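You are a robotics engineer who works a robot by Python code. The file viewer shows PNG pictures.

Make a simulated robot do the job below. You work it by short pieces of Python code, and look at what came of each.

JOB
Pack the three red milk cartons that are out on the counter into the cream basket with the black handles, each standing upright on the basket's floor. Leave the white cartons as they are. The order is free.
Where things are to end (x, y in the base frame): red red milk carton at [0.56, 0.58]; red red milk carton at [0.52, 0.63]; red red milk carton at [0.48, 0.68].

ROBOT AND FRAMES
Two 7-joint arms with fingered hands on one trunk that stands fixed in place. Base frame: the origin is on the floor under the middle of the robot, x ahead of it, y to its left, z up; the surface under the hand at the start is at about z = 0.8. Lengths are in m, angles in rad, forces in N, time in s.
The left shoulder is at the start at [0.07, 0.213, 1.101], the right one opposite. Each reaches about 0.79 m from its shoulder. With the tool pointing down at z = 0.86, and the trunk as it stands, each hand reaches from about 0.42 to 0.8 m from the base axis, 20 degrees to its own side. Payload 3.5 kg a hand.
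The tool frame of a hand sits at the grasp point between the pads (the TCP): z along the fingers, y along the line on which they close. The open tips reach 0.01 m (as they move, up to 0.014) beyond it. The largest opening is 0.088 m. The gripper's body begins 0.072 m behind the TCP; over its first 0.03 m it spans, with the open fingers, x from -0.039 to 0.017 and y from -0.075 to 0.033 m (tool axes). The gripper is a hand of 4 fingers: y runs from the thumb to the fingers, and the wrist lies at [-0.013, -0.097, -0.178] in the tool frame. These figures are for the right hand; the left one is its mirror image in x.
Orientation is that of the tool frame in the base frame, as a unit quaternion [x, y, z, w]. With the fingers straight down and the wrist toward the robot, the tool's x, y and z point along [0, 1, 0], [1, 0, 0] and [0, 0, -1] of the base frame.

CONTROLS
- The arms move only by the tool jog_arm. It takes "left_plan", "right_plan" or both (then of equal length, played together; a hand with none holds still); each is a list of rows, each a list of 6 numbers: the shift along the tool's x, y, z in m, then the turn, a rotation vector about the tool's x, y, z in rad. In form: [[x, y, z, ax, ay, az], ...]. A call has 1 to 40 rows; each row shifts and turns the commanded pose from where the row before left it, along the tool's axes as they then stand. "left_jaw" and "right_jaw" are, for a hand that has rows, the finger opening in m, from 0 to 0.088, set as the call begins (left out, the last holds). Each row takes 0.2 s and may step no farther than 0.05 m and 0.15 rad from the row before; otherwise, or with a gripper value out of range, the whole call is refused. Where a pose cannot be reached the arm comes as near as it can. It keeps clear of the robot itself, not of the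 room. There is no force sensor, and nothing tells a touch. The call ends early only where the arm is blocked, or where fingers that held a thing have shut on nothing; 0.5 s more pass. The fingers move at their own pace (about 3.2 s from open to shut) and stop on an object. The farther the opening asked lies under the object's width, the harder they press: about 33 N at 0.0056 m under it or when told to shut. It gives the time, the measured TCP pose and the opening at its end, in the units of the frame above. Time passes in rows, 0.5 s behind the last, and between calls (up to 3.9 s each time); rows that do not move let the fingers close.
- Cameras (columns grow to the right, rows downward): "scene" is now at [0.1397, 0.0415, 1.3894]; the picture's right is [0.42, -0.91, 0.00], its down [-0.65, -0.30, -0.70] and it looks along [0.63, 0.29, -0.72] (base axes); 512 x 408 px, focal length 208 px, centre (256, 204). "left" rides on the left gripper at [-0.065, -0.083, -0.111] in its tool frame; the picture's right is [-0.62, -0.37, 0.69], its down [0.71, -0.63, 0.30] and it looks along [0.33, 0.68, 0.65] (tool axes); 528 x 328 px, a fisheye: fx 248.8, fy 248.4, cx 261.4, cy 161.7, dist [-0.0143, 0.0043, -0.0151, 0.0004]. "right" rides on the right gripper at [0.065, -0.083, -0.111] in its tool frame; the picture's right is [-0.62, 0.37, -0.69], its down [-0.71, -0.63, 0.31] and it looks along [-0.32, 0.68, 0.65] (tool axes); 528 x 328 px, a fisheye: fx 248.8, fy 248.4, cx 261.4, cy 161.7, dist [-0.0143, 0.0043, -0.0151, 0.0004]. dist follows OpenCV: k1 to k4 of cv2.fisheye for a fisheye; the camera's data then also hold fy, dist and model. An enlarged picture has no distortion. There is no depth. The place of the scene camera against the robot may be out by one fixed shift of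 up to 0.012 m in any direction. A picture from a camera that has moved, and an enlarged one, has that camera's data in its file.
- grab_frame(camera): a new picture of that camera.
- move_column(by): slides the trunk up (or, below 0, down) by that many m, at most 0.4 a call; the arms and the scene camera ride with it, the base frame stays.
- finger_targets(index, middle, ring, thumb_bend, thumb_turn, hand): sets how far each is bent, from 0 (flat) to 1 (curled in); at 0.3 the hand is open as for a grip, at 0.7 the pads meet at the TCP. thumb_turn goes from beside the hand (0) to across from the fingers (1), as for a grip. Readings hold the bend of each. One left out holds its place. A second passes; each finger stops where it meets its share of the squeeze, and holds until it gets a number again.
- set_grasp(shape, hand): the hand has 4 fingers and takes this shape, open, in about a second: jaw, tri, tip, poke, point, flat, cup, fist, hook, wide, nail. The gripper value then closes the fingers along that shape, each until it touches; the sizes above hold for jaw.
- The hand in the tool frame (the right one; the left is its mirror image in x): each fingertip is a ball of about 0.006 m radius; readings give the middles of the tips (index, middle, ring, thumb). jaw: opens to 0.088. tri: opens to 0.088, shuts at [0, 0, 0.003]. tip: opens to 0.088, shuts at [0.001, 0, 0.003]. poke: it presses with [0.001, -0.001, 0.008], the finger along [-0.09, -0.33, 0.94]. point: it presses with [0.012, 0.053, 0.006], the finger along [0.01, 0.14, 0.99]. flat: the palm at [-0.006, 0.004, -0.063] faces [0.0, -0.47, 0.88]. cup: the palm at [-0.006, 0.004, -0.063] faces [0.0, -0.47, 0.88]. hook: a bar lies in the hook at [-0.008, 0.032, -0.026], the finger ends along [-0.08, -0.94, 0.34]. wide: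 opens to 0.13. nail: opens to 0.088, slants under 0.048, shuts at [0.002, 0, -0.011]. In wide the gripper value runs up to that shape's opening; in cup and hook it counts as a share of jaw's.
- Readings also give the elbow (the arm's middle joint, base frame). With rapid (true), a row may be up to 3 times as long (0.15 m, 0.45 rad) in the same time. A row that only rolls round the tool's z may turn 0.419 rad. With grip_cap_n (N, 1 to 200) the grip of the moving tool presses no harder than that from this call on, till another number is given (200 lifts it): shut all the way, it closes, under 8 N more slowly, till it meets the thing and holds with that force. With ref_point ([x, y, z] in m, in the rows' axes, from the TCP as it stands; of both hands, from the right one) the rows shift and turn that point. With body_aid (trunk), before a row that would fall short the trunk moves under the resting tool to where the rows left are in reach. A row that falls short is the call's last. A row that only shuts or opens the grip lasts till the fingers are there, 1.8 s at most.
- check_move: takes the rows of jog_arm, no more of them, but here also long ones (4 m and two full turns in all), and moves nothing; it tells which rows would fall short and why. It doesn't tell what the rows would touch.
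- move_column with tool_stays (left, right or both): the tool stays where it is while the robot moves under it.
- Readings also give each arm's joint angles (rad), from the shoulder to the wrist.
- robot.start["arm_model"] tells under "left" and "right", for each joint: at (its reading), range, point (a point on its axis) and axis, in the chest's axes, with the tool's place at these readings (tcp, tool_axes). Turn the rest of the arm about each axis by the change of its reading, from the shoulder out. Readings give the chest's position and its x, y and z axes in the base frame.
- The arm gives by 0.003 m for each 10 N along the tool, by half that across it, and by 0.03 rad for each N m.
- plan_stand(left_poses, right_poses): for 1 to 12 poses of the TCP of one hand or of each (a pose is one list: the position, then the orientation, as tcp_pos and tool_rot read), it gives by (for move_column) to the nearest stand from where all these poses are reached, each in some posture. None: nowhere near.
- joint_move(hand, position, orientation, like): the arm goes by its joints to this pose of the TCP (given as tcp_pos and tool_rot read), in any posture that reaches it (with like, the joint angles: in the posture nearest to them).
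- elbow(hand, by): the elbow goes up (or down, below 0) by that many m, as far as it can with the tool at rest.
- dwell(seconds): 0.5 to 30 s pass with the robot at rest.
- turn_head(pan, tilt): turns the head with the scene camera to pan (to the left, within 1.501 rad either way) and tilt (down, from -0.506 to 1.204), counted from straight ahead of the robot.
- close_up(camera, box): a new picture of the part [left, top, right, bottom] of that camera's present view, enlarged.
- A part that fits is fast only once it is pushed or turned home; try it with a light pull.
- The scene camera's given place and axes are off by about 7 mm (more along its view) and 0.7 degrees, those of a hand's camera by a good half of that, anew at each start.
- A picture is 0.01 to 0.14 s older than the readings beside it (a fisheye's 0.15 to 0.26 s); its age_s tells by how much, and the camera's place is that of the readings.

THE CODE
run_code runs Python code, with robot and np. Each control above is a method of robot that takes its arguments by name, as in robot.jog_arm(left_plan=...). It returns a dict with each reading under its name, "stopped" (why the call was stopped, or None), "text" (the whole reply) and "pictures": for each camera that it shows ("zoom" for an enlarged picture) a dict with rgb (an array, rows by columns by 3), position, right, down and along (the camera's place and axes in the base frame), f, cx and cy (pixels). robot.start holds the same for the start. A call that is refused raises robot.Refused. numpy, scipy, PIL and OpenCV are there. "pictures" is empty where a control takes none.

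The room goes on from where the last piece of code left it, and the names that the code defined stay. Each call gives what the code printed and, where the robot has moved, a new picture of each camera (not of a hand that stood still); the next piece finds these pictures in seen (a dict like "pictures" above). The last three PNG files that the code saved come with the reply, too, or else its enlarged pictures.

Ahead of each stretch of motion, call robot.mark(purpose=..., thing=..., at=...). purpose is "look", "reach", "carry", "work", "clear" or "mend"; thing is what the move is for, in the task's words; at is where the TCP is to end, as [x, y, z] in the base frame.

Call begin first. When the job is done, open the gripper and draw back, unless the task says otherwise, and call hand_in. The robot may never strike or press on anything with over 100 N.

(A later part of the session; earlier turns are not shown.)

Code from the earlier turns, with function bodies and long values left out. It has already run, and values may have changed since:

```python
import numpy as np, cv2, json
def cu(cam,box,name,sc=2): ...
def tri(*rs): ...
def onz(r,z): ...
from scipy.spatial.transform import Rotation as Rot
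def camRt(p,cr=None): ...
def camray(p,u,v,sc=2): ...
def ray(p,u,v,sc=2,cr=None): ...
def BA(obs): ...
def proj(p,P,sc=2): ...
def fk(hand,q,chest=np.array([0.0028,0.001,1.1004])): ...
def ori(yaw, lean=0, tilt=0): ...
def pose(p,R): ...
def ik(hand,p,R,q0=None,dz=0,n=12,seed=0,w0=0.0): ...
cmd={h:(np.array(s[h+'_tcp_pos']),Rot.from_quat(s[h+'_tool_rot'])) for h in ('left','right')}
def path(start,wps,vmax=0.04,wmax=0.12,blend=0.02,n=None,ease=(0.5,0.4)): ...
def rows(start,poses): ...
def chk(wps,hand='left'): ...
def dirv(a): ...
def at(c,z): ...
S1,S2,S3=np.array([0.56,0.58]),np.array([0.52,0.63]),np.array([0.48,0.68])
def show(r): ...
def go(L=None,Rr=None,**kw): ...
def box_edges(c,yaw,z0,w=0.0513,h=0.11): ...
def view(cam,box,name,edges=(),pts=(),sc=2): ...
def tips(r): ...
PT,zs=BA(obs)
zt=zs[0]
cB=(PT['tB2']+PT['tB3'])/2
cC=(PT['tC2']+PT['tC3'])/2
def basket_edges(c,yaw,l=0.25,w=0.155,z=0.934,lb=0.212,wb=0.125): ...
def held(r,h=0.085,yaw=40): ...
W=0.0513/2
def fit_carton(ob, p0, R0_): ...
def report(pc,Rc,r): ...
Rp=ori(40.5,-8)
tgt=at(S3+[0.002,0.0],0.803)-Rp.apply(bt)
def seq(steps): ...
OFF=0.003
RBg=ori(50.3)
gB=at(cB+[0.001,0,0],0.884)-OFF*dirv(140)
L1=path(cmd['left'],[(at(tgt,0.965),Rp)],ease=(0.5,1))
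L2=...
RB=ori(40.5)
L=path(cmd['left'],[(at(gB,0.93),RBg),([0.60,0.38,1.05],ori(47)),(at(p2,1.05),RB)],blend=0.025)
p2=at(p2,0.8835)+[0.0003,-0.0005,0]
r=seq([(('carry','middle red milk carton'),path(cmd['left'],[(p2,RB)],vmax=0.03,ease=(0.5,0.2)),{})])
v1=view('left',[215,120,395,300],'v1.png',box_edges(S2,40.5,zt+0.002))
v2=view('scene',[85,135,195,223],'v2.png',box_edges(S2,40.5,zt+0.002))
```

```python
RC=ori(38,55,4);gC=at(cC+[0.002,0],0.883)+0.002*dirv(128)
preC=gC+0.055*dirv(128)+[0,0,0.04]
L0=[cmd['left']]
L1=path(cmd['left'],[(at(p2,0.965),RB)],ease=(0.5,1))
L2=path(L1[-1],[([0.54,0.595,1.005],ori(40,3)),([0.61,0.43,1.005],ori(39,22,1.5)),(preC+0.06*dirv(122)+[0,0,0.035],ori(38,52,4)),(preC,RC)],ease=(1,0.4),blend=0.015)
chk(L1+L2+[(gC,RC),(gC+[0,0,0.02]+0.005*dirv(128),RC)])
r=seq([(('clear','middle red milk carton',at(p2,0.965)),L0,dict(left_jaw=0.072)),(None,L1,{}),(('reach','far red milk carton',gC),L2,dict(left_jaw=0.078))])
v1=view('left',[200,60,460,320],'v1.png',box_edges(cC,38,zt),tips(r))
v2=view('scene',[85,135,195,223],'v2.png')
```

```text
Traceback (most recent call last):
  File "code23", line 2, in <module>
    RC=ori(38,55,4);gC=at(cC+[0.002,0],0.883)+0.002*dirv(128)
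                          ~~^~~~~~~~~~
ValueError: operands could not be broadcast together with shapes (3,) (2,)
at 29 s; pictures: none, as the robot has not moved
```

```python
RC=ori(38,55,4);gC=at(cC+[0.002,0,0],0.883)+0.002*dirv(128)
preC=gC+0.055*dirv(128)+[0,0,0.04]
L0=[cmd['left']]
L1=path(cmd['left'],[(at(p2,0.965),RB)],ease=(0.5,1))
L2=path(L1[-1],[([0.54,0.595,1.005],ori(40,3)),([0.61,0.43,1.005],ori(39,22,1.5)),(preC+0.06*dirv(122)+[0,0,0.035],ori(38,52,4)),(preC,RC)],ease=(1,0.4),blend=0.015)
chk(L1+L2+[(gC,RC),(gC+[0,0,0.02]+0.005*dirv(128),RC)])
r=seq([(('clear','middle red milk carton',at(p2,0.965)),L0,dict(left_jaw=0.072)),(None,L1,{}),(('reach','far red milk carton',gC),L2,dict(left_jaw=0.078))])
v1=view('left',[200,60,460,320],'v1.png',box_edges(cC,38,zt),tips(r))
v2=view('scene',[85,135,195,223],'v2.png')
```

```text
every row is in reach
left fingertips at the last pose, as now bent (base frame): [[0.815, 0.054, 0.909], [0.811, 0.06, 0.898], [0.804, 0.069, 0.887], [0.768, 0.021, 0.9]]
stopped None
clock 36.5
left_tcp_pos [0.7582, 0.0773, 0.9253]
left_tool_rot [0.403, 0.79, -0.173, 0.429]
left_grip_width 0.0776
left_bend [0.34, 0.35, 0.34, 0.36, 0.98]
left_fingertips [[-0.0047, 0.0452, 0.004], [0.0095, 0.045, 0.0044], [0.0238, 0.0459, 0.0006], [0.0, -0.0463, 0.0024]]
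left_joint angles [1.967, -0.012, 0.278, 1.176, 0.093, 0.351, 0.909]
left_elbow [0.3535, 0.202, 1.1907]
right_tcp_pos [0.4998, -0.2442, 1.104]
chest position [0.0036, -0.0005, 1.1004]
err [-0.0017 -0.0026  0.0023] [ 0.1  -0.11  0.11]
at 37 s; pictures: scene, left, v1.png, v2.png
```

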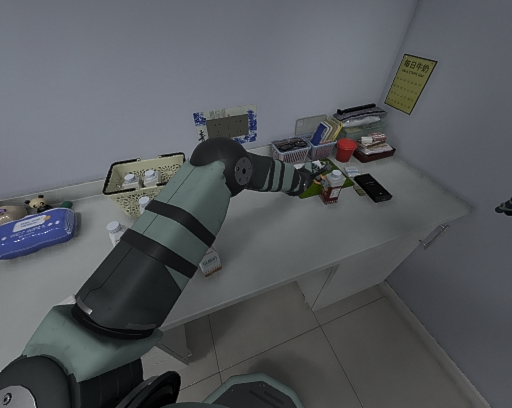

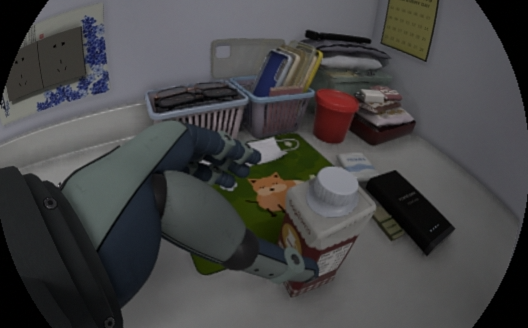

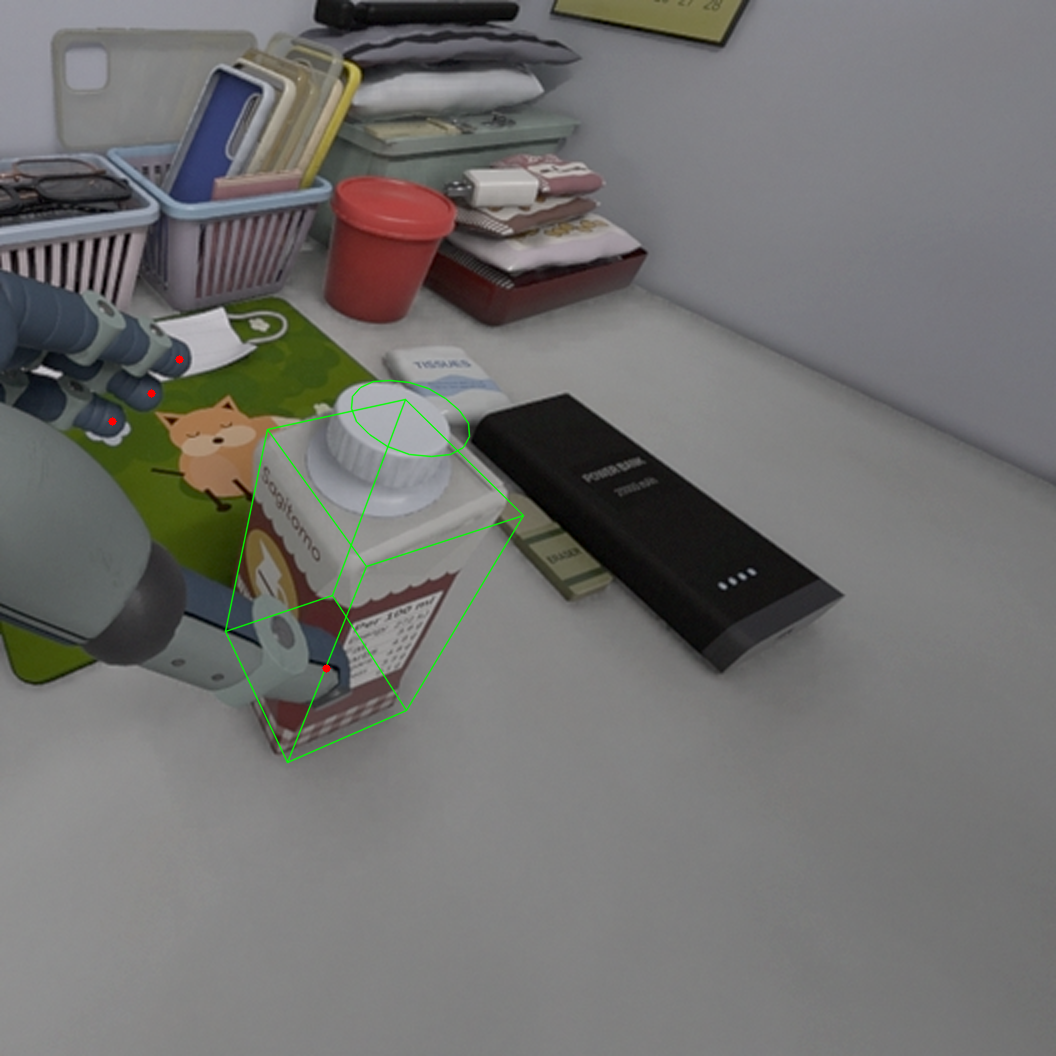

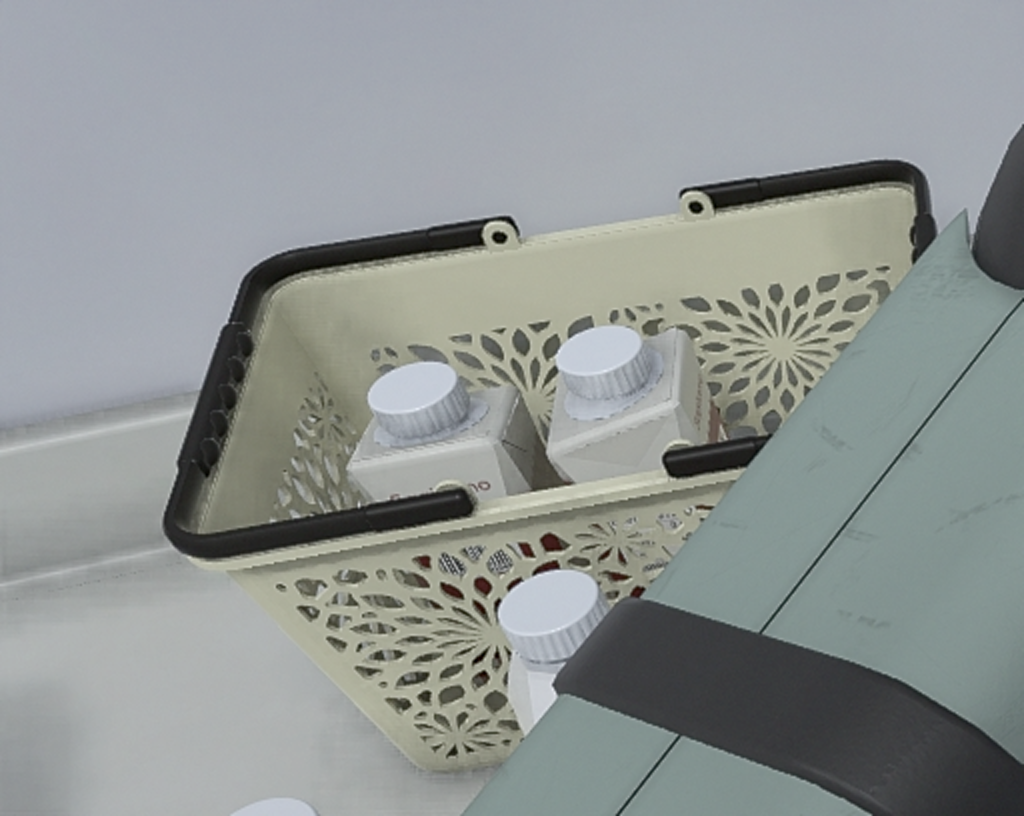

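```python
c1=onz(ray(v1,393,419),zt+0.1306);k=onz(ray(v1,279,757),zt);c2=k+W*dirv(38)-W*dirv(128)
print(c1,c2,cC)
cC2=(c1+c2)/2
gC=at(cC2+[0.0015,0.002,0],0.882)+0.001*dirv(128);print(gC)
r=seq([(('reach','far red milk carton',gC),path(cmd['left'],[(gC,RC)],vmax=0.025,ease=(0.6,0.3)),{})])
e=np.array(r['left_tcp_pos'])-gC
v0=view('left',[215,120,395,300],'v0.png',box_edges(cC2,38,zt),tips(r))
assert np.linalg.norm(e)<0.007
r=seq([(None,[cmd['left']],dict(left_jaw=0.0,grip_cap_n=28))])
v1=view('left',[215,120,395,300],'v1.png',box_edges(cC2,38,zt),tips(r))
v2=view('scene',[280,145,370,217],'v2.png',box_edges(cC2,38,zt),tips(r))
```

```text
[0.7897 0.0391 0.9325] [0.79370419 0.03777924 0.8019    ] [0.79296341 0.03502772 0.80199505]
[0.79258643 0.04122763 0.882     ]
stopped None
clock 37.9
left_tcp_pos [0.7904, 0.0412, 0.8837]
left_tool_rot [0.403, 0.79, -0.173, 0.429]
left_grip_width 0.0776
left_bend [0.34, 0.35, 0.34, 0.36, 0.98]
left_fingertips [[-0.0047, 0.0452, 0.004], [0.0095, 0.045, 0.0044], [0.0238, 0.0459, 0.0006], [0.0, -0.0463, 0.0024]]
left_joint angles [1.705, -0.12, 0.29, 0.756, 0.133, 0.211, 0.901]
left_elbow [0.3627, 0.1683, 1.1158]
right_tcp_pos [0.4996, -0.2444, 1.104]
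chest position [0.0037, -0.0007, 1.1004]
err [-0.0022 -0.      0.0017] [ 0.1  -0.11  0.11]
stopped None
clock 40.2
left_tcp_pos [0.7904, 0.0411, 0.8835]
left_tool_rot [0.404, 0.789, -0.172, 0.429]
left_grip_width 0.0388
left_bend [0.5, 0.51, 0.51, 0.55, 1.0]
left_fingertips [[-0.0035, 0.028, 0.0032], [0.009, 0.0268, 0.0029], [0.0231, 0.0267, -0.0001], [-0.0009, -0.03, 0.0033]]
left_joint angles [1.705, -0.12, 0.29, 0.756, 0.133, 0.213, 0.901]
left_elbow [0.3627, 0.1683, 1.1158]
right_tcp_pos [0.4998, -0.2444, 1.104]
chest position [0.0038, -0.0007, 1.1004]
err [-0.0022 -0.0001  0.0015] [ 0.22 -0.23  0.02]
at 40 s; pictures: scene, left, v0.png, v1.png, v2.png
```

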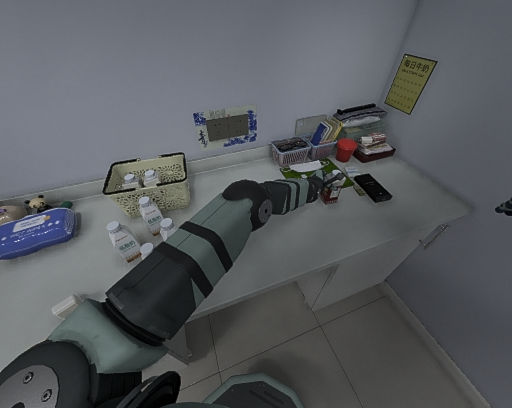

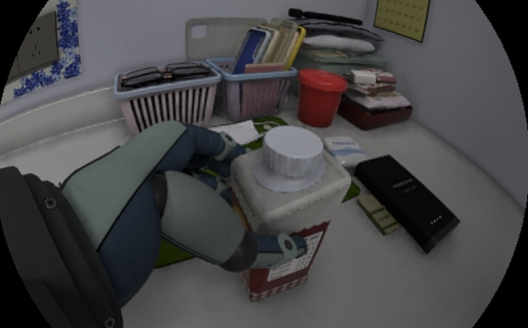

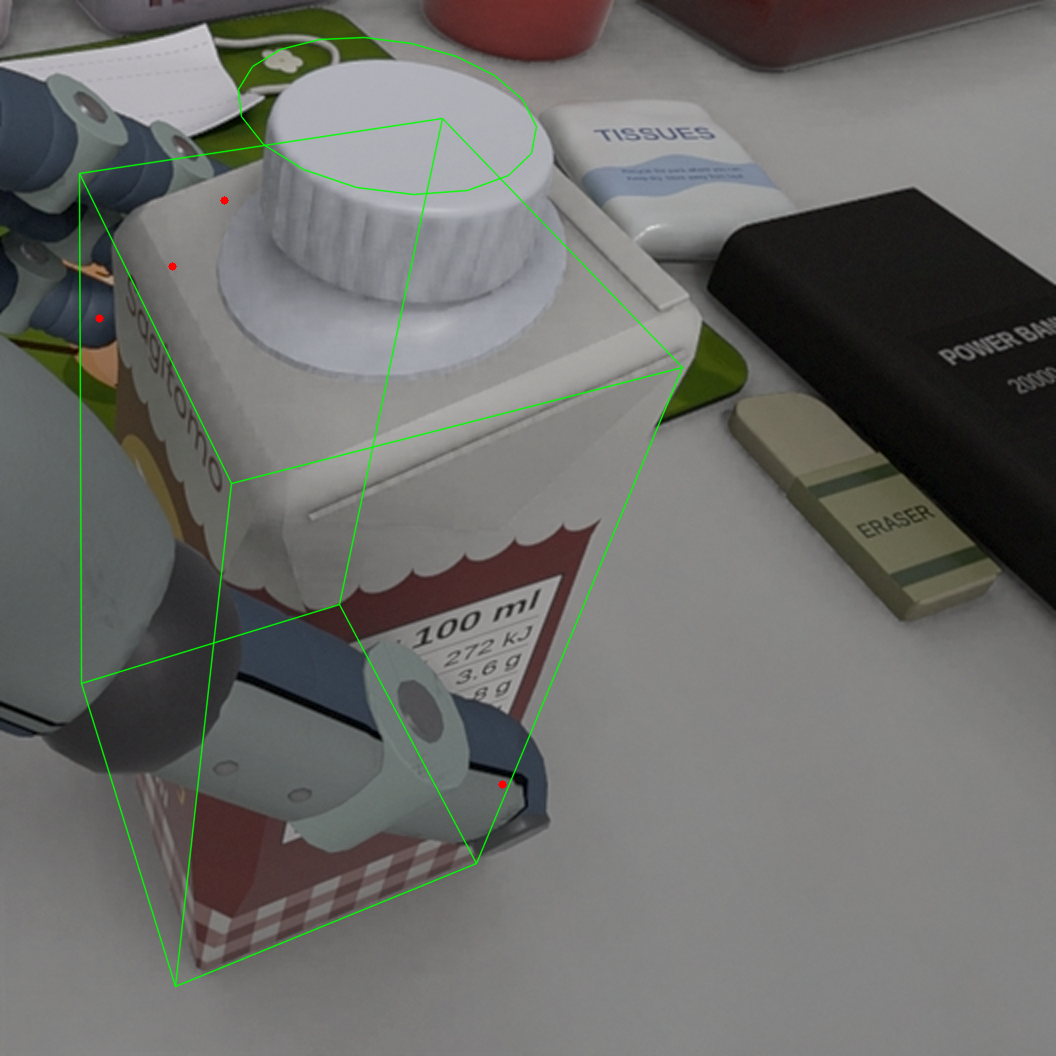

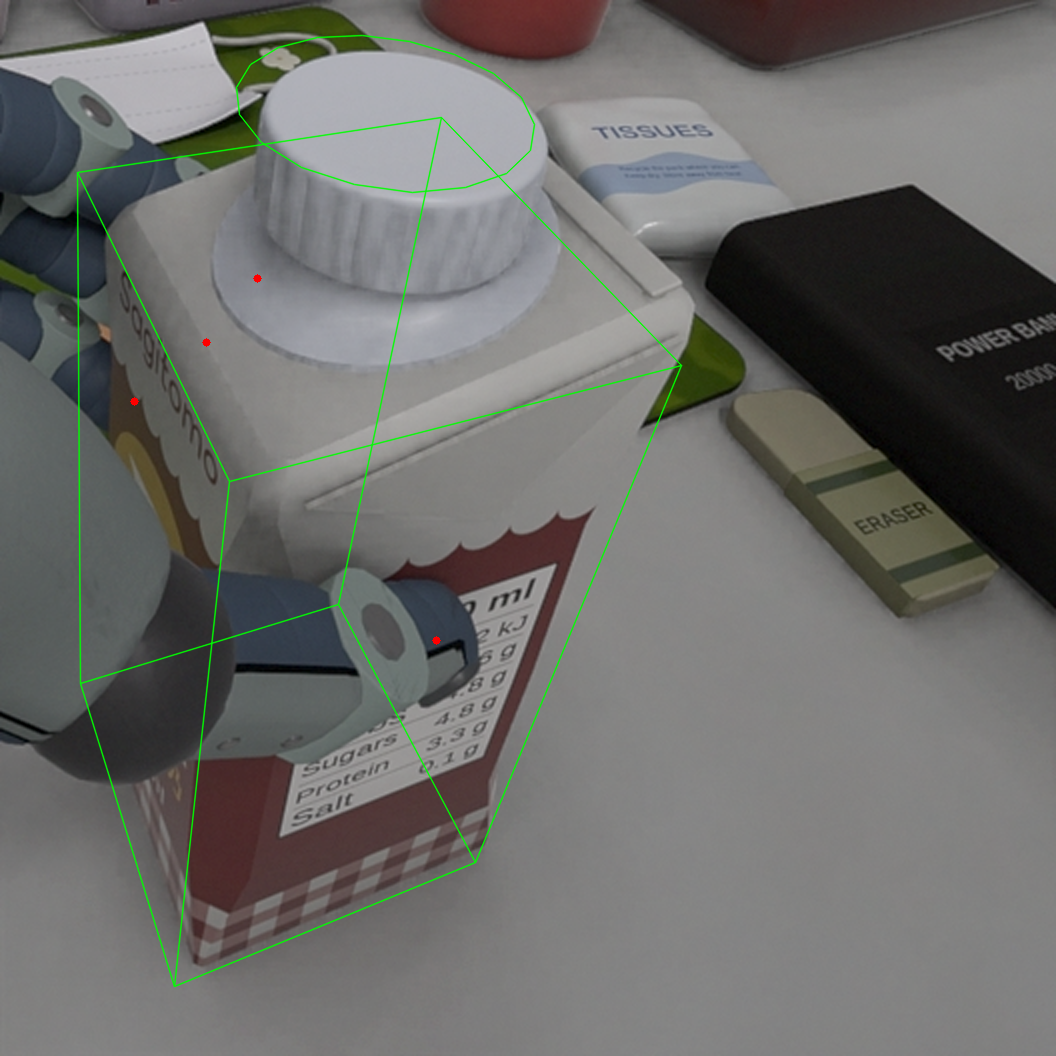

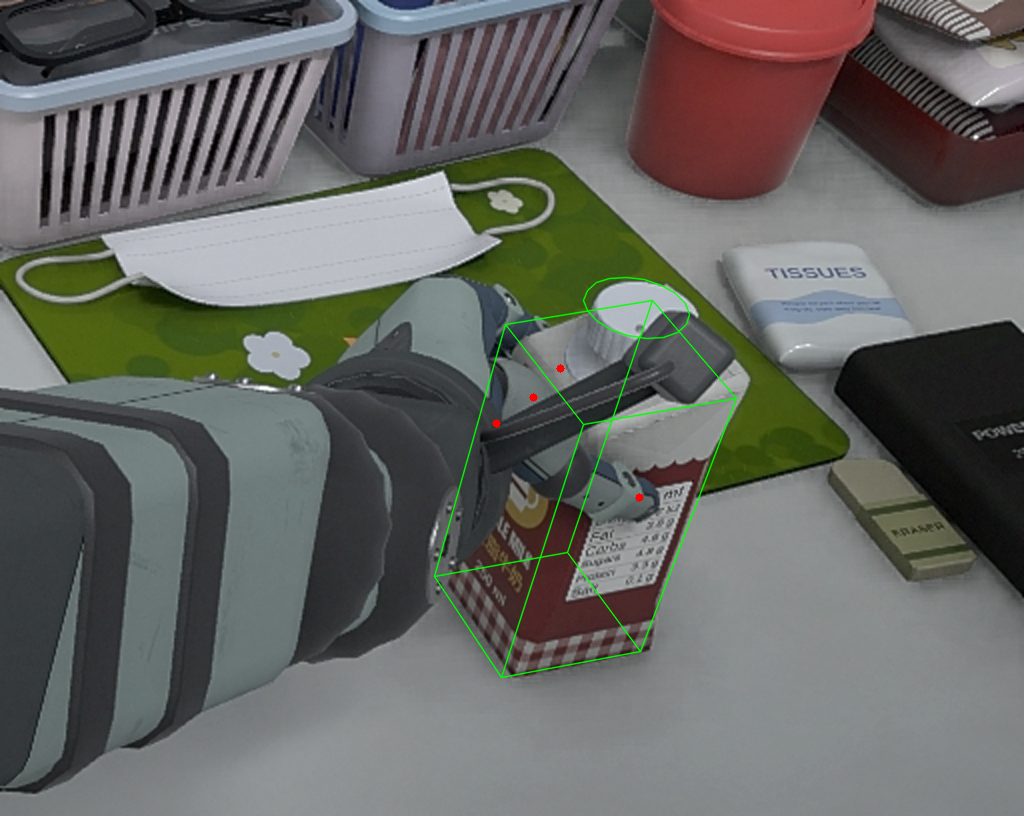

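```python
gD=np.array([0.688,0.168,0.881])
L=path(cmd['left'],[(gC+[0,0,0.025]+0.008*dirv(128),RC),(gD+[0,0,0.025]-0.008*dirv(128),RC),(gD,RC)],vmax=0.032,blend=0.008,ease=(0.4,0.2))
for p,_ in L: print(p.round(3))
gE=at(gD,0.885)-0.009*dirv(128)
chk(L+[(gE,ori(38)),(at(gE,0.93),ori(38)),([0.62,0.36,1.05],ori(39)),(at(S1,1.05),ori(40.5)),(at(S1,0.885),ori(40.5))])
r=seq([(('carry','far red milk carton',gD),L,{})])
cD=np.array(r['left_tcp_pos'])-0.0058*dirv(128)
v1=view('left',[215,120,395,300],'v1.png',box_edges(cD,38,zt),tips(r))
```

```text
[0.79  0.044 0.892]
[0.78  0.057 0.907]
[0.762 0.078 0.907]
[0.744 0.1   0.907]
[0.727 0.121 0.906]
[0.709 0.142 0.906]
[0.693 0.161 0.902]
[0.689 0.167 0.886]
[0.688 0.168 0.881]
every row is in reach
left fingertips at the last pose, as now bent (base frame): [[0.582, 0.594, 0.884], [0.573, 0.604, 0.884], [0.564, 0.614, 0.887], [0.536, 0.559, 0.883]]
stopped None
clock 42.3
left_tcp_pos [0.6878, 0.1681, 0.884]
left_tool_rot [0.402, 0.79, -0.173, 0.43]
left_grip_width 0.0377
left_bend [0.5, 0.51, 0.51, 0.55, 1.0]
left_fingertips [[-0.0035, 0.028, 0.0032], [0.0098, 0.0269, 0.0029], [0.0231, 0.0267, -0.0001], [0.0001, -0.0305, 0.0037]]
left_joint angles [2.054, 0.162, 0.082, 1.569, -0.192, 0.621, 0.764]
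left_elbow [0.3409, 0.2606, 1.2117]
right_tcp_pos [0.5004, -0.243, 1.1048]
chest position [0.0035, 0.0004, 1.1]
err [-0.0002  0.0001  0.003 ] [ 0.01 -0.18  0.22]
at 42 s; pictures: scene, left, v1.png
```

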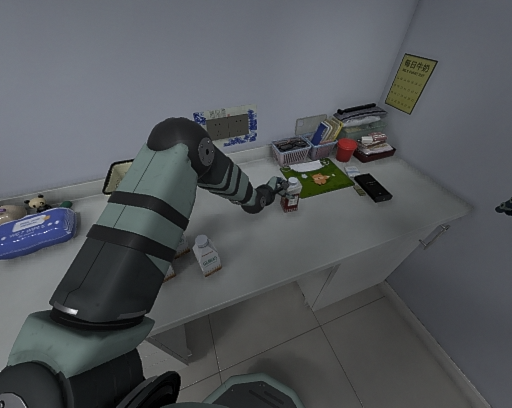

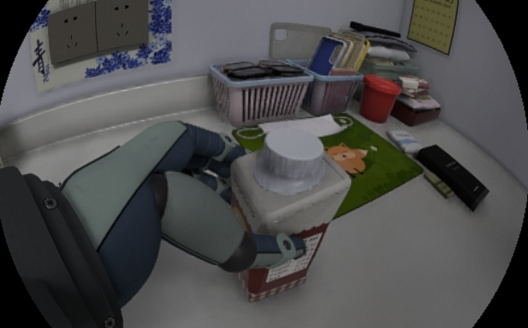

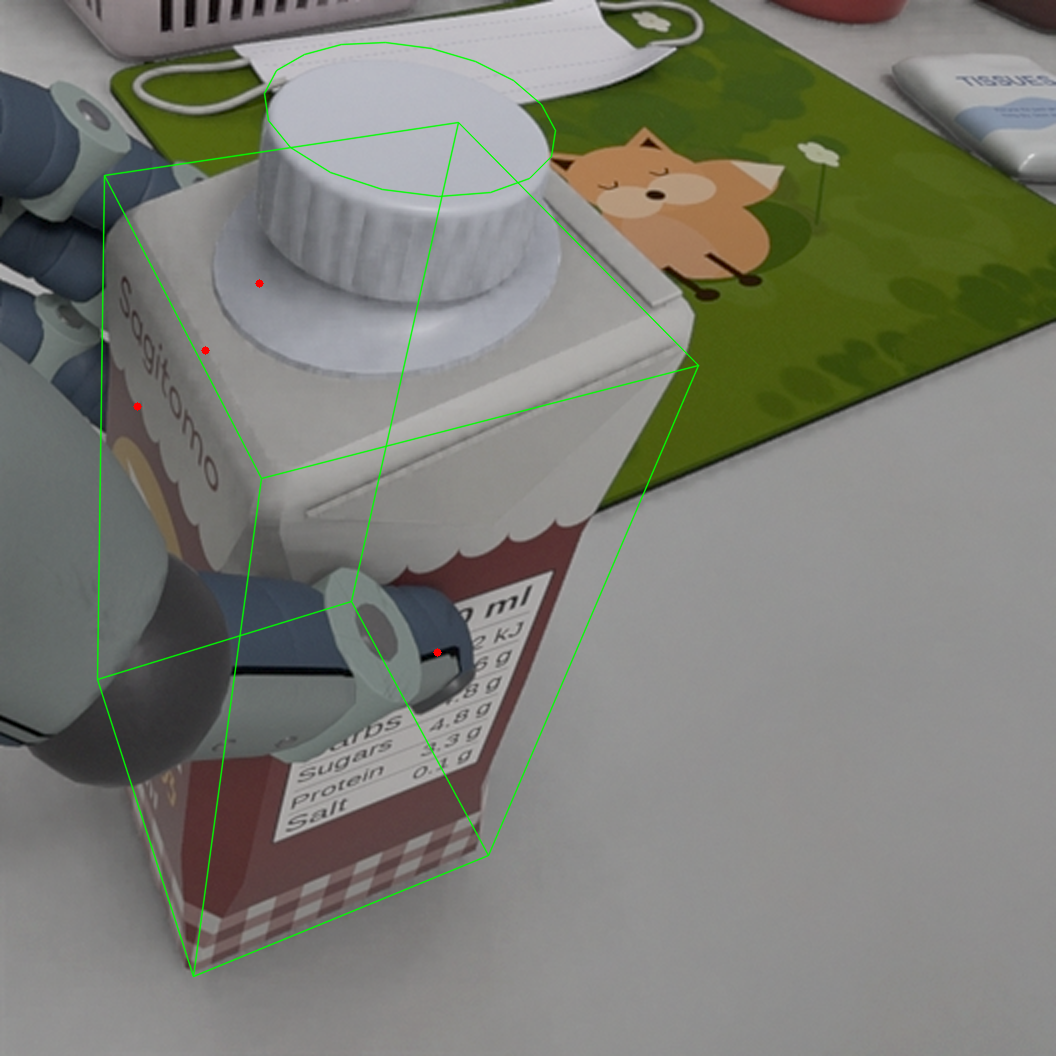

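```python
cD=np.array(r['left_tcp_pos'])-0.0045*dirv(128)
gE=at(cD+[0.0015,0,0],0.8845)-OFF*dirv(128);RE=ori(38);print(cD,gE)
L=path(cmd['left'],[(at((gD+gE)/2,0.889),ori(38,27,2)),(gE,RE)],wmax=0.135)
r=seq([(('reach','far red milk carton',gE),[cmd['left']],dict(left_jaw=0.074)),(None,L,{})])
v0=view('left',[215,120,395,300],'v0.png',box_edges(cD,38,zt),tips(r))
```

```text
[0.69057048 0.16455395 0.884     ] [0.69391746 0.16218992 0.8845    ]
stopped None
clock 46.9
left_tcp_pos [0.6922, 0.1589, 0.8869]
left_tool_rot [0.44, 0.898, 0.002, 0.0]
left_grip_width 0.0753
left_bend [0.37, 0.36, 0.36, 0.36, 0.98]
left_fingertips [[-0.0042, 0.0428, 0.0031], [0.0097, 0.0442, 0.0038], [0.0237, 0.0441, 0.0008], [0.0007, -0.0438, 0.0029]]
left_joint angles [1.984, -0.295, -0.047, 0.958, 0.421, -0.564, 0.637]
left_elbow [0.3395, 0.126, 1.1893]
right_tcp_pos [0.5003, -0.244, 1.1044]
chest position [0.0042, -0.0006, 1.1005]
err [-0.0017 -0.0033  0.0024] [ 0.21 -0.1  -0.21]
at 47 s; pictures: scene, left, v0.png
```

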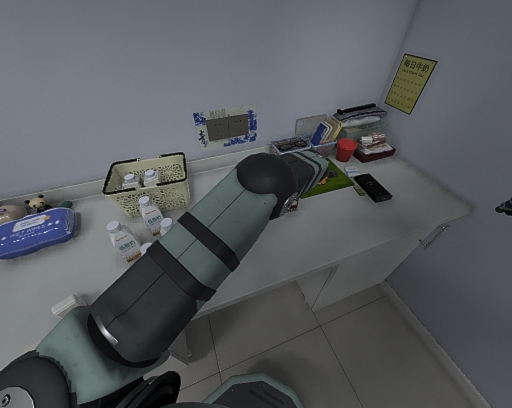

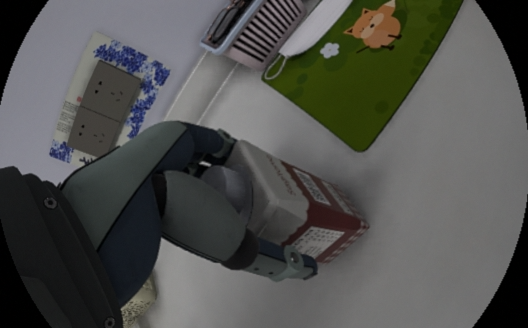

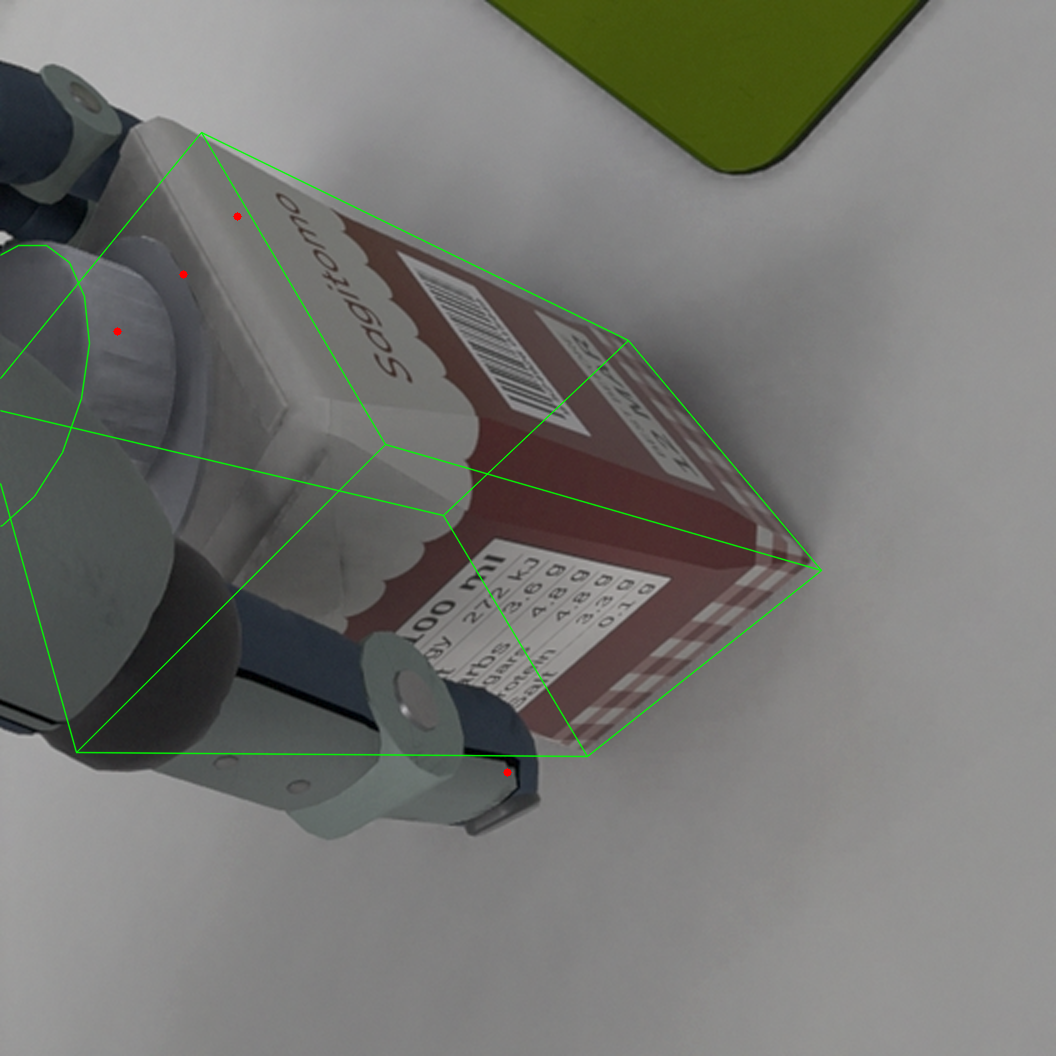

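```python
OFF=0.0045
p1=at(S1+[0.002,0.001],0.8875)-OFF*dirv(130)-0.001*dirv(40)
L=path(cmd['left'],[(at(gE,0.93),RE),([0.63,0.35,1.052],ori(39)),(at(p1,1.052),RB)],blend=0.025)
r=seq([(('reach','far red milk carton'),[cmd['left']],dict(left_jaw=0.0,grip_cap_n=28))])
v0=view('left',[215,120,395,300],'v0.png',box_edges(cD,38,zt));rg=r
assert 0.03<r['left_grip_width']<0.055
r=seq([(('carry','far red milk carton',p1),L,{})])
v1=view('left',[215,120,395,300],'v1.png',held(r,0.085,40.5),[at(S,zt) for S in (S1,S2,S3)])
v2=view('scene',[80,100,210,204],'v2.png',held(r,0.085,40.5))
```

```text
stopped None
clock 49.0
left_tcp_pos [0.6931, 0.16, 0.8864]
left_tool_rot [0.44, 0.898, 0.001, 0.0]
left_grip_width 0.0393
left_bend [0.5, 0.5, 0.51, 0.55, 1.0]
left_fingertips [[-0.0041, 0.0286, 0.0027], [0.0103, 0.0283, 0.0027], [0.0227, 0.0285, 0.0002], [-0.001, -0.029, 0.003]]
left_joint angles [1.984, -0.295, -0.045, 0.958, 0.419, -0.564, 0.637]
left_elbow [0.3388, 0.1302, 1.187]
right_tcp_pos [0.5005, -0.2441, 1.1043]
chest position [0.0042, -0.0005, 1.1005]
err [-0.0008 -0.0022  0.0019] [ 0.1  -0.05 -0.21]
stopped None
clock 53.3
left_tcp_pos [0.562, 0.5752, 1.0532]
left_tool_rot [0.419, 0.908, 0.0, 0.002]
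left_grip_width 0.0375
left_bend [0.5, 0.5, 0.51, 0.55, 1.0]
left_fingertips [[-0.0046, 0.0283, 0.0034], [0.0103, 0.0283, 0.0027], [0.0227, 0.0285, 0.0002], [-0.0004, -0.03, 0.0032]]
left_joint angles [2.517, 0.435, -0.468, 1.147, 0.093, -0.599, -0.009]
left_elbow [0.2448, 0.3479, 1.2997]
right_tcp_pos [0.5005, -0.242, 1.105]
chest position [0.004, 0.001, 1.1008]
err [-0.0021 -0.0017  0.0012] [-0.1  -0.21 -0.04]
at 53 s; pictures: scene, left, v0.png, v1.png, v2.png
```

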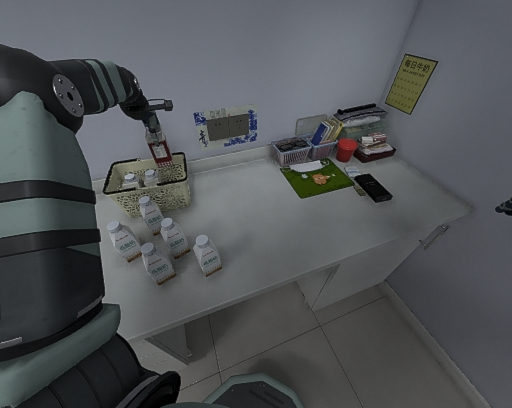

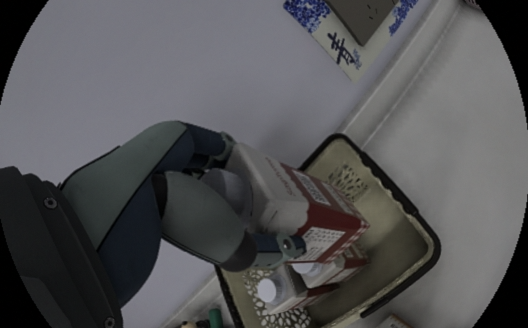

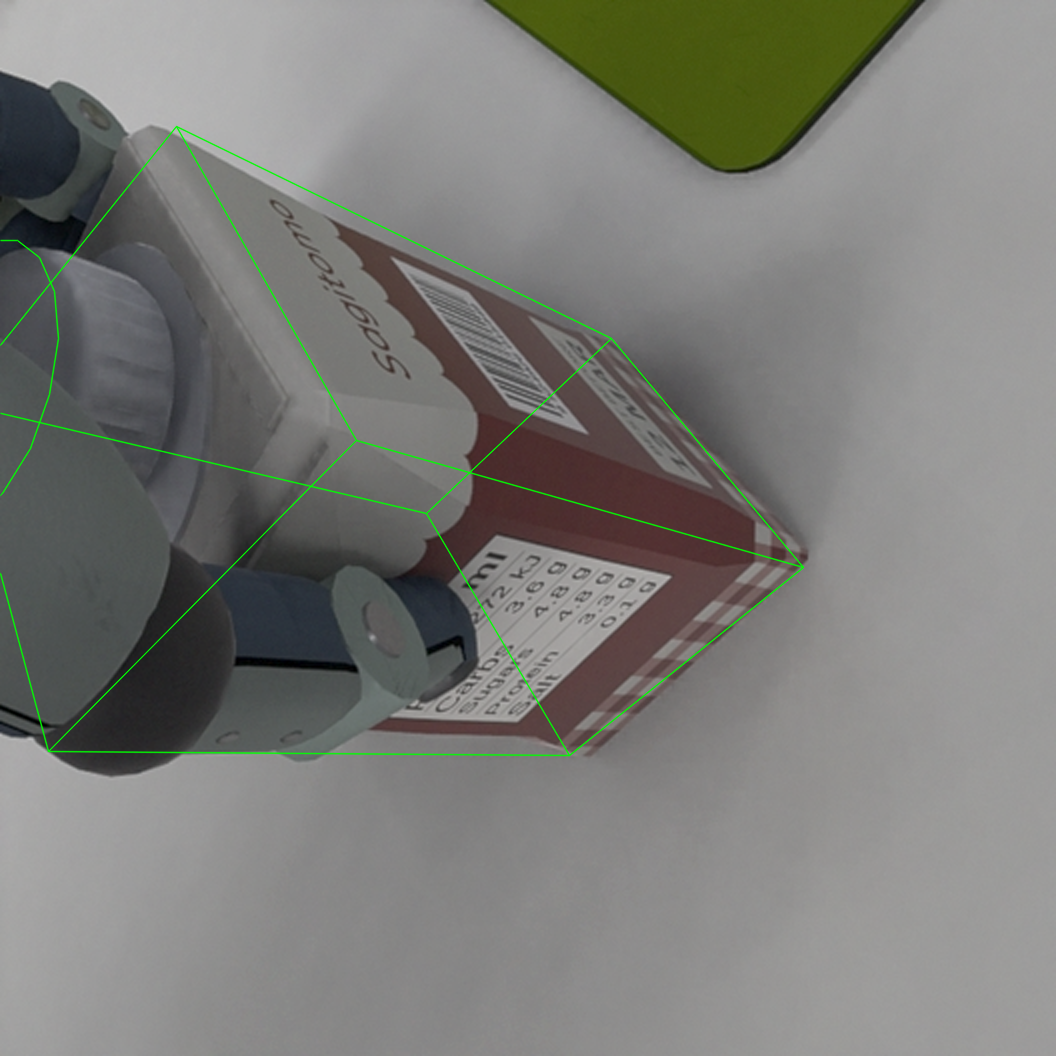

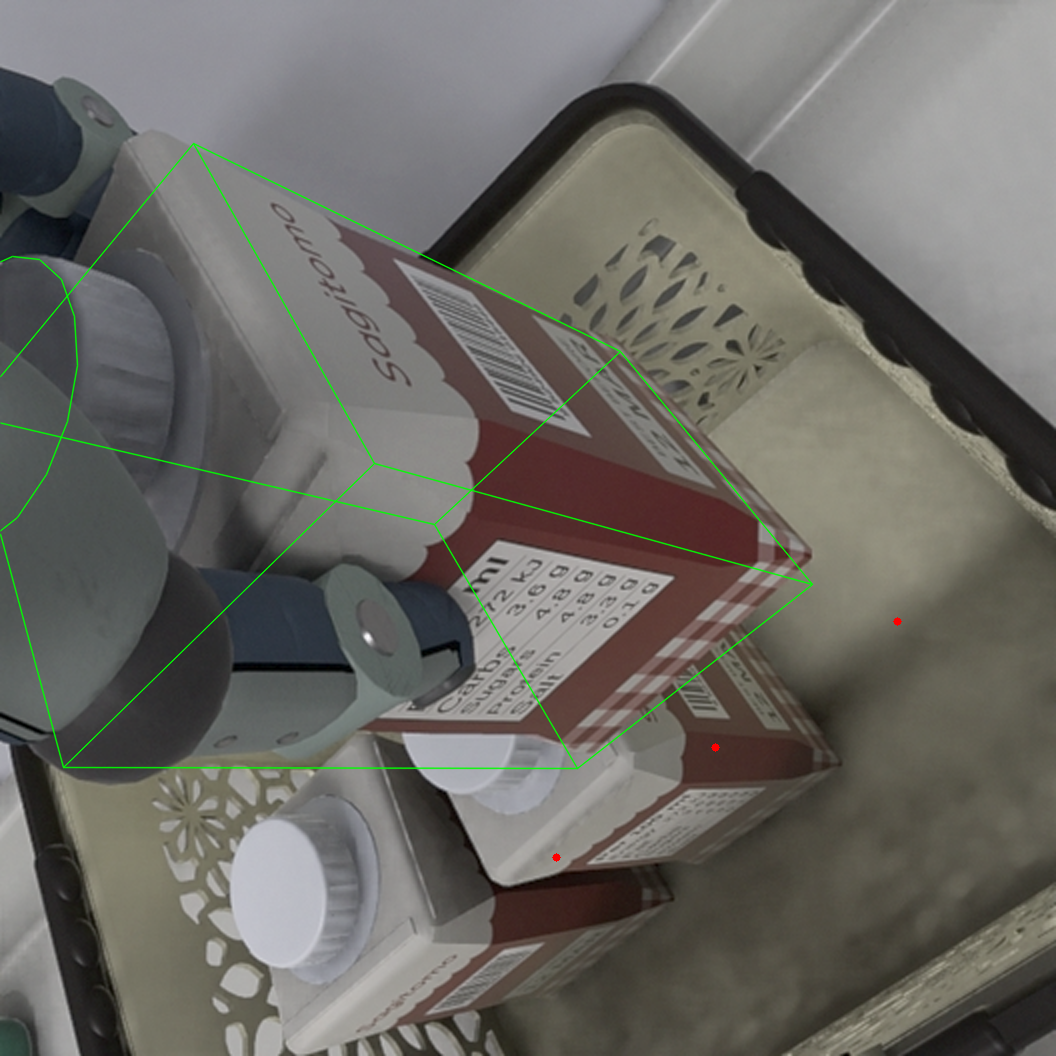

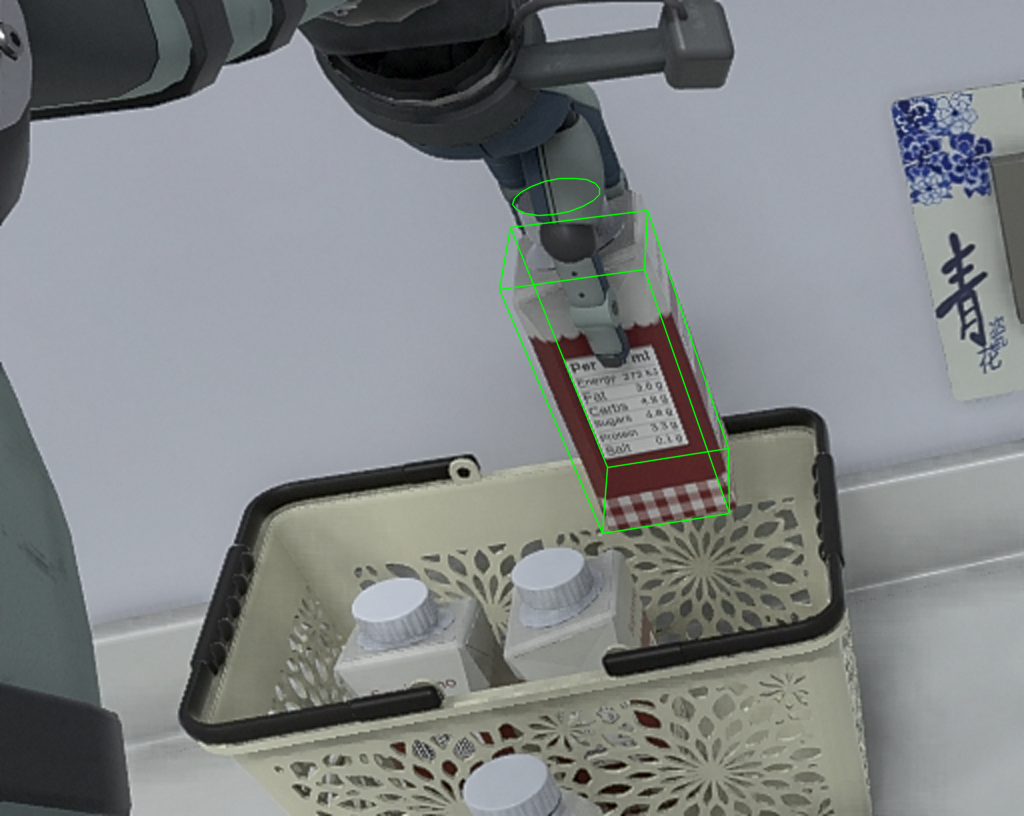

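```python
ob=[(v1,(812,556),(-W,-W,0)),(v1,(606,336),(W,-W,0)),(v1,(584,755),(-W,W,0)),(v2,(612,530),(-W,W,0)),(v2,(736,510),(-W,-W,0)),(v1,(322,420),(-W+.002,-W+.002,0.116)),(v1,(146,134),(W-.002,-W+.002,0.116)),(v2,(511,289),(-W+.002,W-.002,0.107))]
pc,Rc=fit_carton(ob,at(S1,0.97),Rot.from_euler('z',40,degrees=True));report(pc,Rc,r)
pc2,Rc2=fit_carton([o for o in ob if o[0] is v1],at(S1,0.97),Rot.from_euler('z',40,degrees=True));report(pc2,Rc2,r)
K=np.array([0.5228,0.630,0])
def uv(P): return round(float((P-K)@dirv(130.5)),4),round(float((P-K)@dirv(40.5)),4)
print('held',uv(pc))
print('B corners',uv(onz(ray(v1,841,764),0.804)),uv(onz(ray(v1,697,866),0.804)),uv(onz(ray(v1,742,628),0.804)),'A',uv(onz(ray(v1,674,900),0.804)))
print('floor end',uv(onz(ray(v1,870,355),0.804)),uv(onz(ray(v1,1010,500),0.804)))
```

```text
rms 0.00052
bottom [0.5617 0.5786 0.9688] in tool [0.0031 0.0019 0.0844] euler ZYX [42.8 -0.8 -0.2] up in tool [-0.001 -0.012 -1.   ]
rms 0.00011
bottom [0.5615 0.5786 0.9695] in tool [0.0033 0.0017 0.0836] euler ZYX [43.3 -1.2  0.2] up in tool [-0.008 -0.019 -1.   ]
held (-0.0643, -0.0038)
B corners (-0.0261, -0.0238) (0.0257, -0.0237) (-0.0268, 0.0179) A (0.0374, -0.0271)
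floor end (-0.1074, 0.0543) (-0.1059, 0.0022)
at 53 s; pictures: none, as the robot has not moved
```

```python
R1=ori(38.5);p1=p1+[-0.0005,0.0008,0]
r=seq([(('carry','far red milk carton'),path(cmd['left'],[(p1,R1)],vmax=0.03,ease=(0.5,0.2)),{})])
v1=view('left',[215,120,395,300],'v1.png',box_edges(S1,40.5,zt+0.002))
v2=view('scene',[85,135,195,223],'v2.png',box_edges(S1,40.5,zt+0.002))
```

```text
stopped None
clock 55.2
left_tcp_pos [0.5604, 0.5759, 0.8904]
left_tool_rot [0.435, 0.9, -0.001, 0.0]
left_grip_width 0.0375
left_bend [0.5, 0.5, 0.51, 0.55, 1.0]
left_fingertips [[-0.0046, 0.0283, 0.0034], [0.0103, 0.0283, 0.0027], [0.0227, 0.0285, 0.0002], [-0.0004, -0.03, 0.0032]]
left_joint angles [2.25, 0.553, -0.377, 1.251, 0.023, -0.236, -0.005]
left_elbow [0.2783, 0.3768, 1.2343]
right_tcp_pos [0.5, -0.2422, 1.1052]
chest position [0.0036, 0.0008, 1.1008]
err [-0.0032 -0.0018  0.0029] [-0.1   0.05 -0.09]
at 55 s; pictures: scene, left, v1.png, v2.png
```

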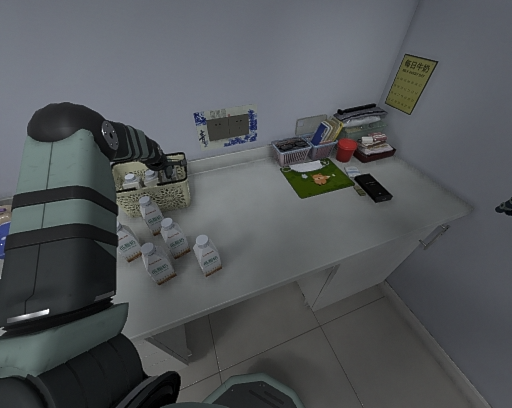

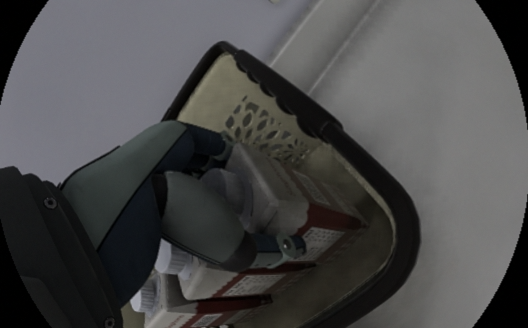

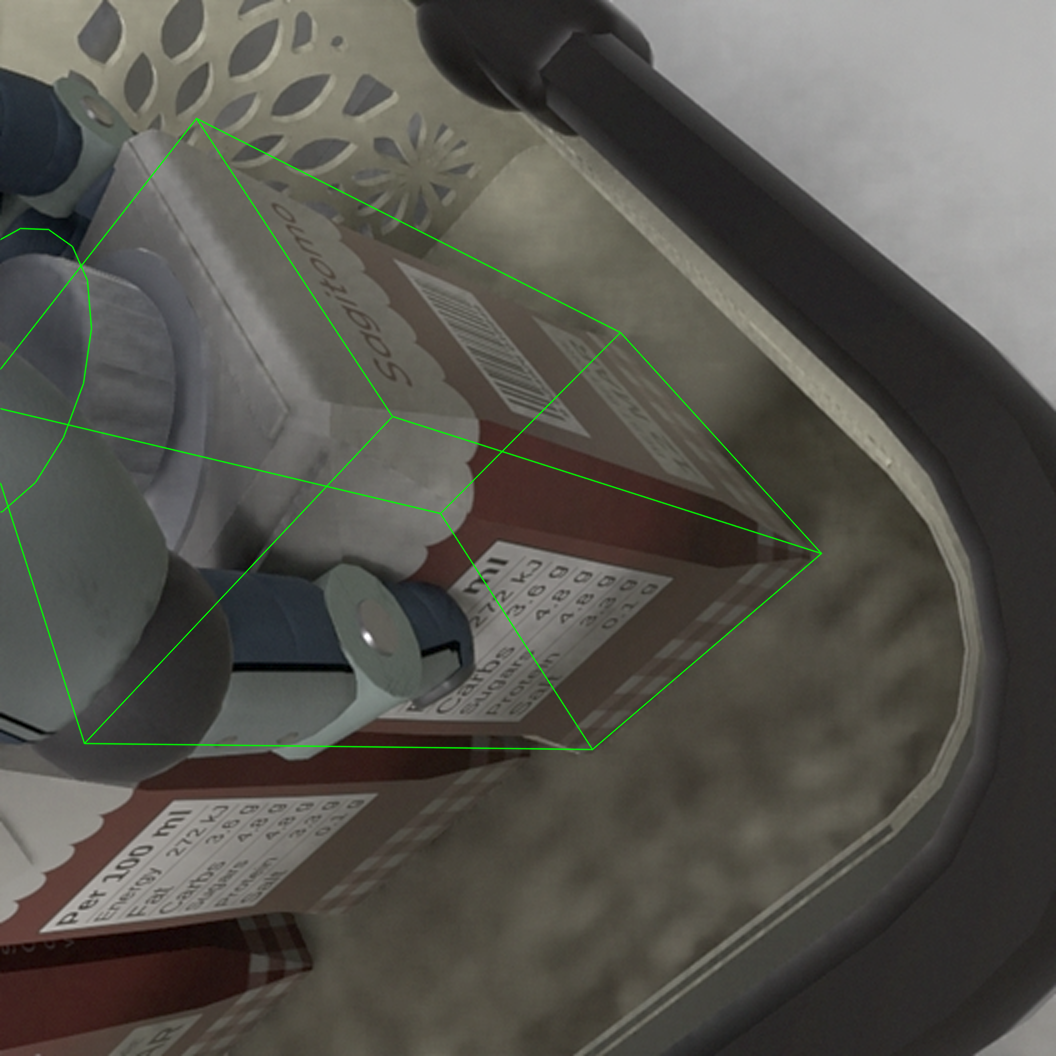

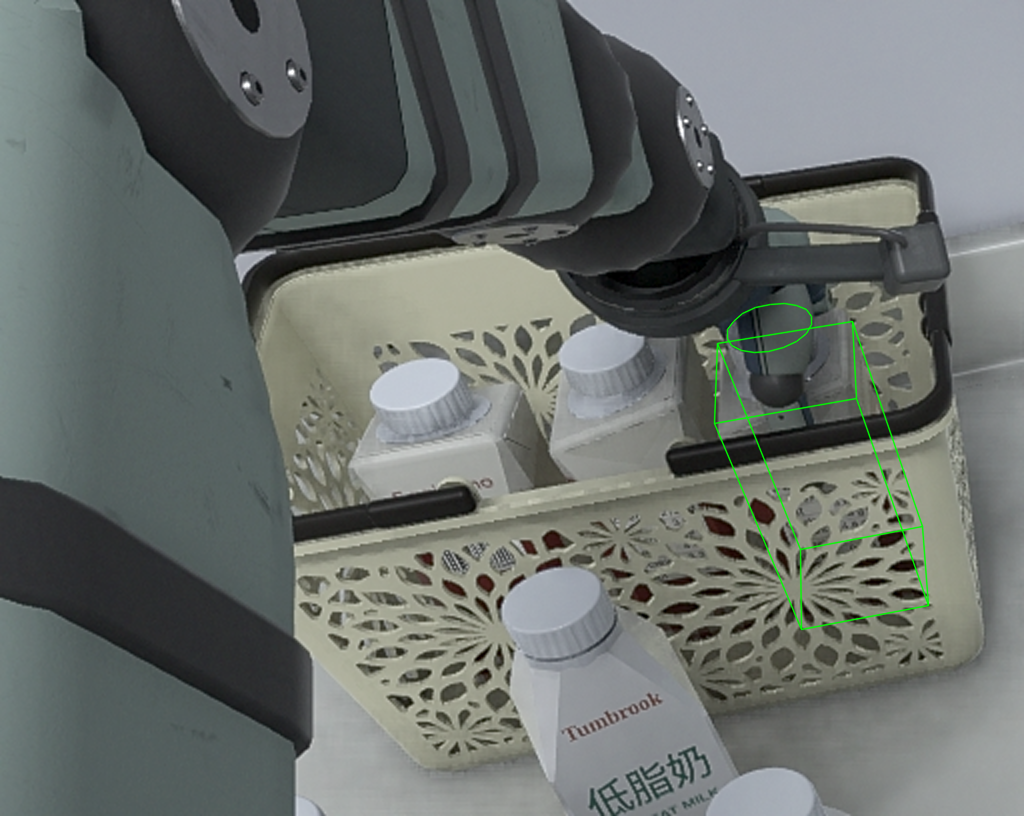

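```python
end=np.array([0.50,0.57,1.085])
L=path(cmd['left'],[(at(p1,0.99),R1),(end,R1)],blend=0.015)
r=seq([(('clear','far red milk carton',end),[cmd['left']],dict(left_jaw=0.074)),(None,L,{})])
v1=view('left',[230,90,460,320],'v1.png',sum([box_edges(S,40.5,zt+0.003) for S in (S1,S2,S3)],[]))
v2=view('scene',[85,135,195,223],'v2.png')
v3=view('scene',[100,185,230,289],'v3.png',pts=[PT[k] for k in ('w1','w2','w3','w4','w5','tw1','tw2','tw4','tw5','nfR')])
```

```text
stopped None
clock 59.2
left_tcp_pos [0.4987, 0.5691, 1.0856]
left_tool_rot [0.435, 0.9, -0.002, 0.0]
left_grip_width 0.0742
left_bend [0.36, 0.36, 0.36, 0.37, 0.98]
left_fingertips [[-0.0053, 0.0426, 0.0027], [0.0098, 0.0425, 0.0043], [0.0229, 0.0439, -0.0002], [0.0003, -0.043, 0.0024]]
left_joint angles [2.768, 0.386, -0.586, 1.403, 0.073, -0.567, -0.103]
left_elbow [0.1912, 0.34, 1.3427]
right_tcp_pos [0.5002, -0.2424, 1.105]
chest position [0.0045, 0.0, 1.1011]
err [-0.0013 -0.0009  0.0006] [-0.21  0.1  -0.09]
at 59 s; pictures: scene, left, v1.png, v2.png, v3.png
```

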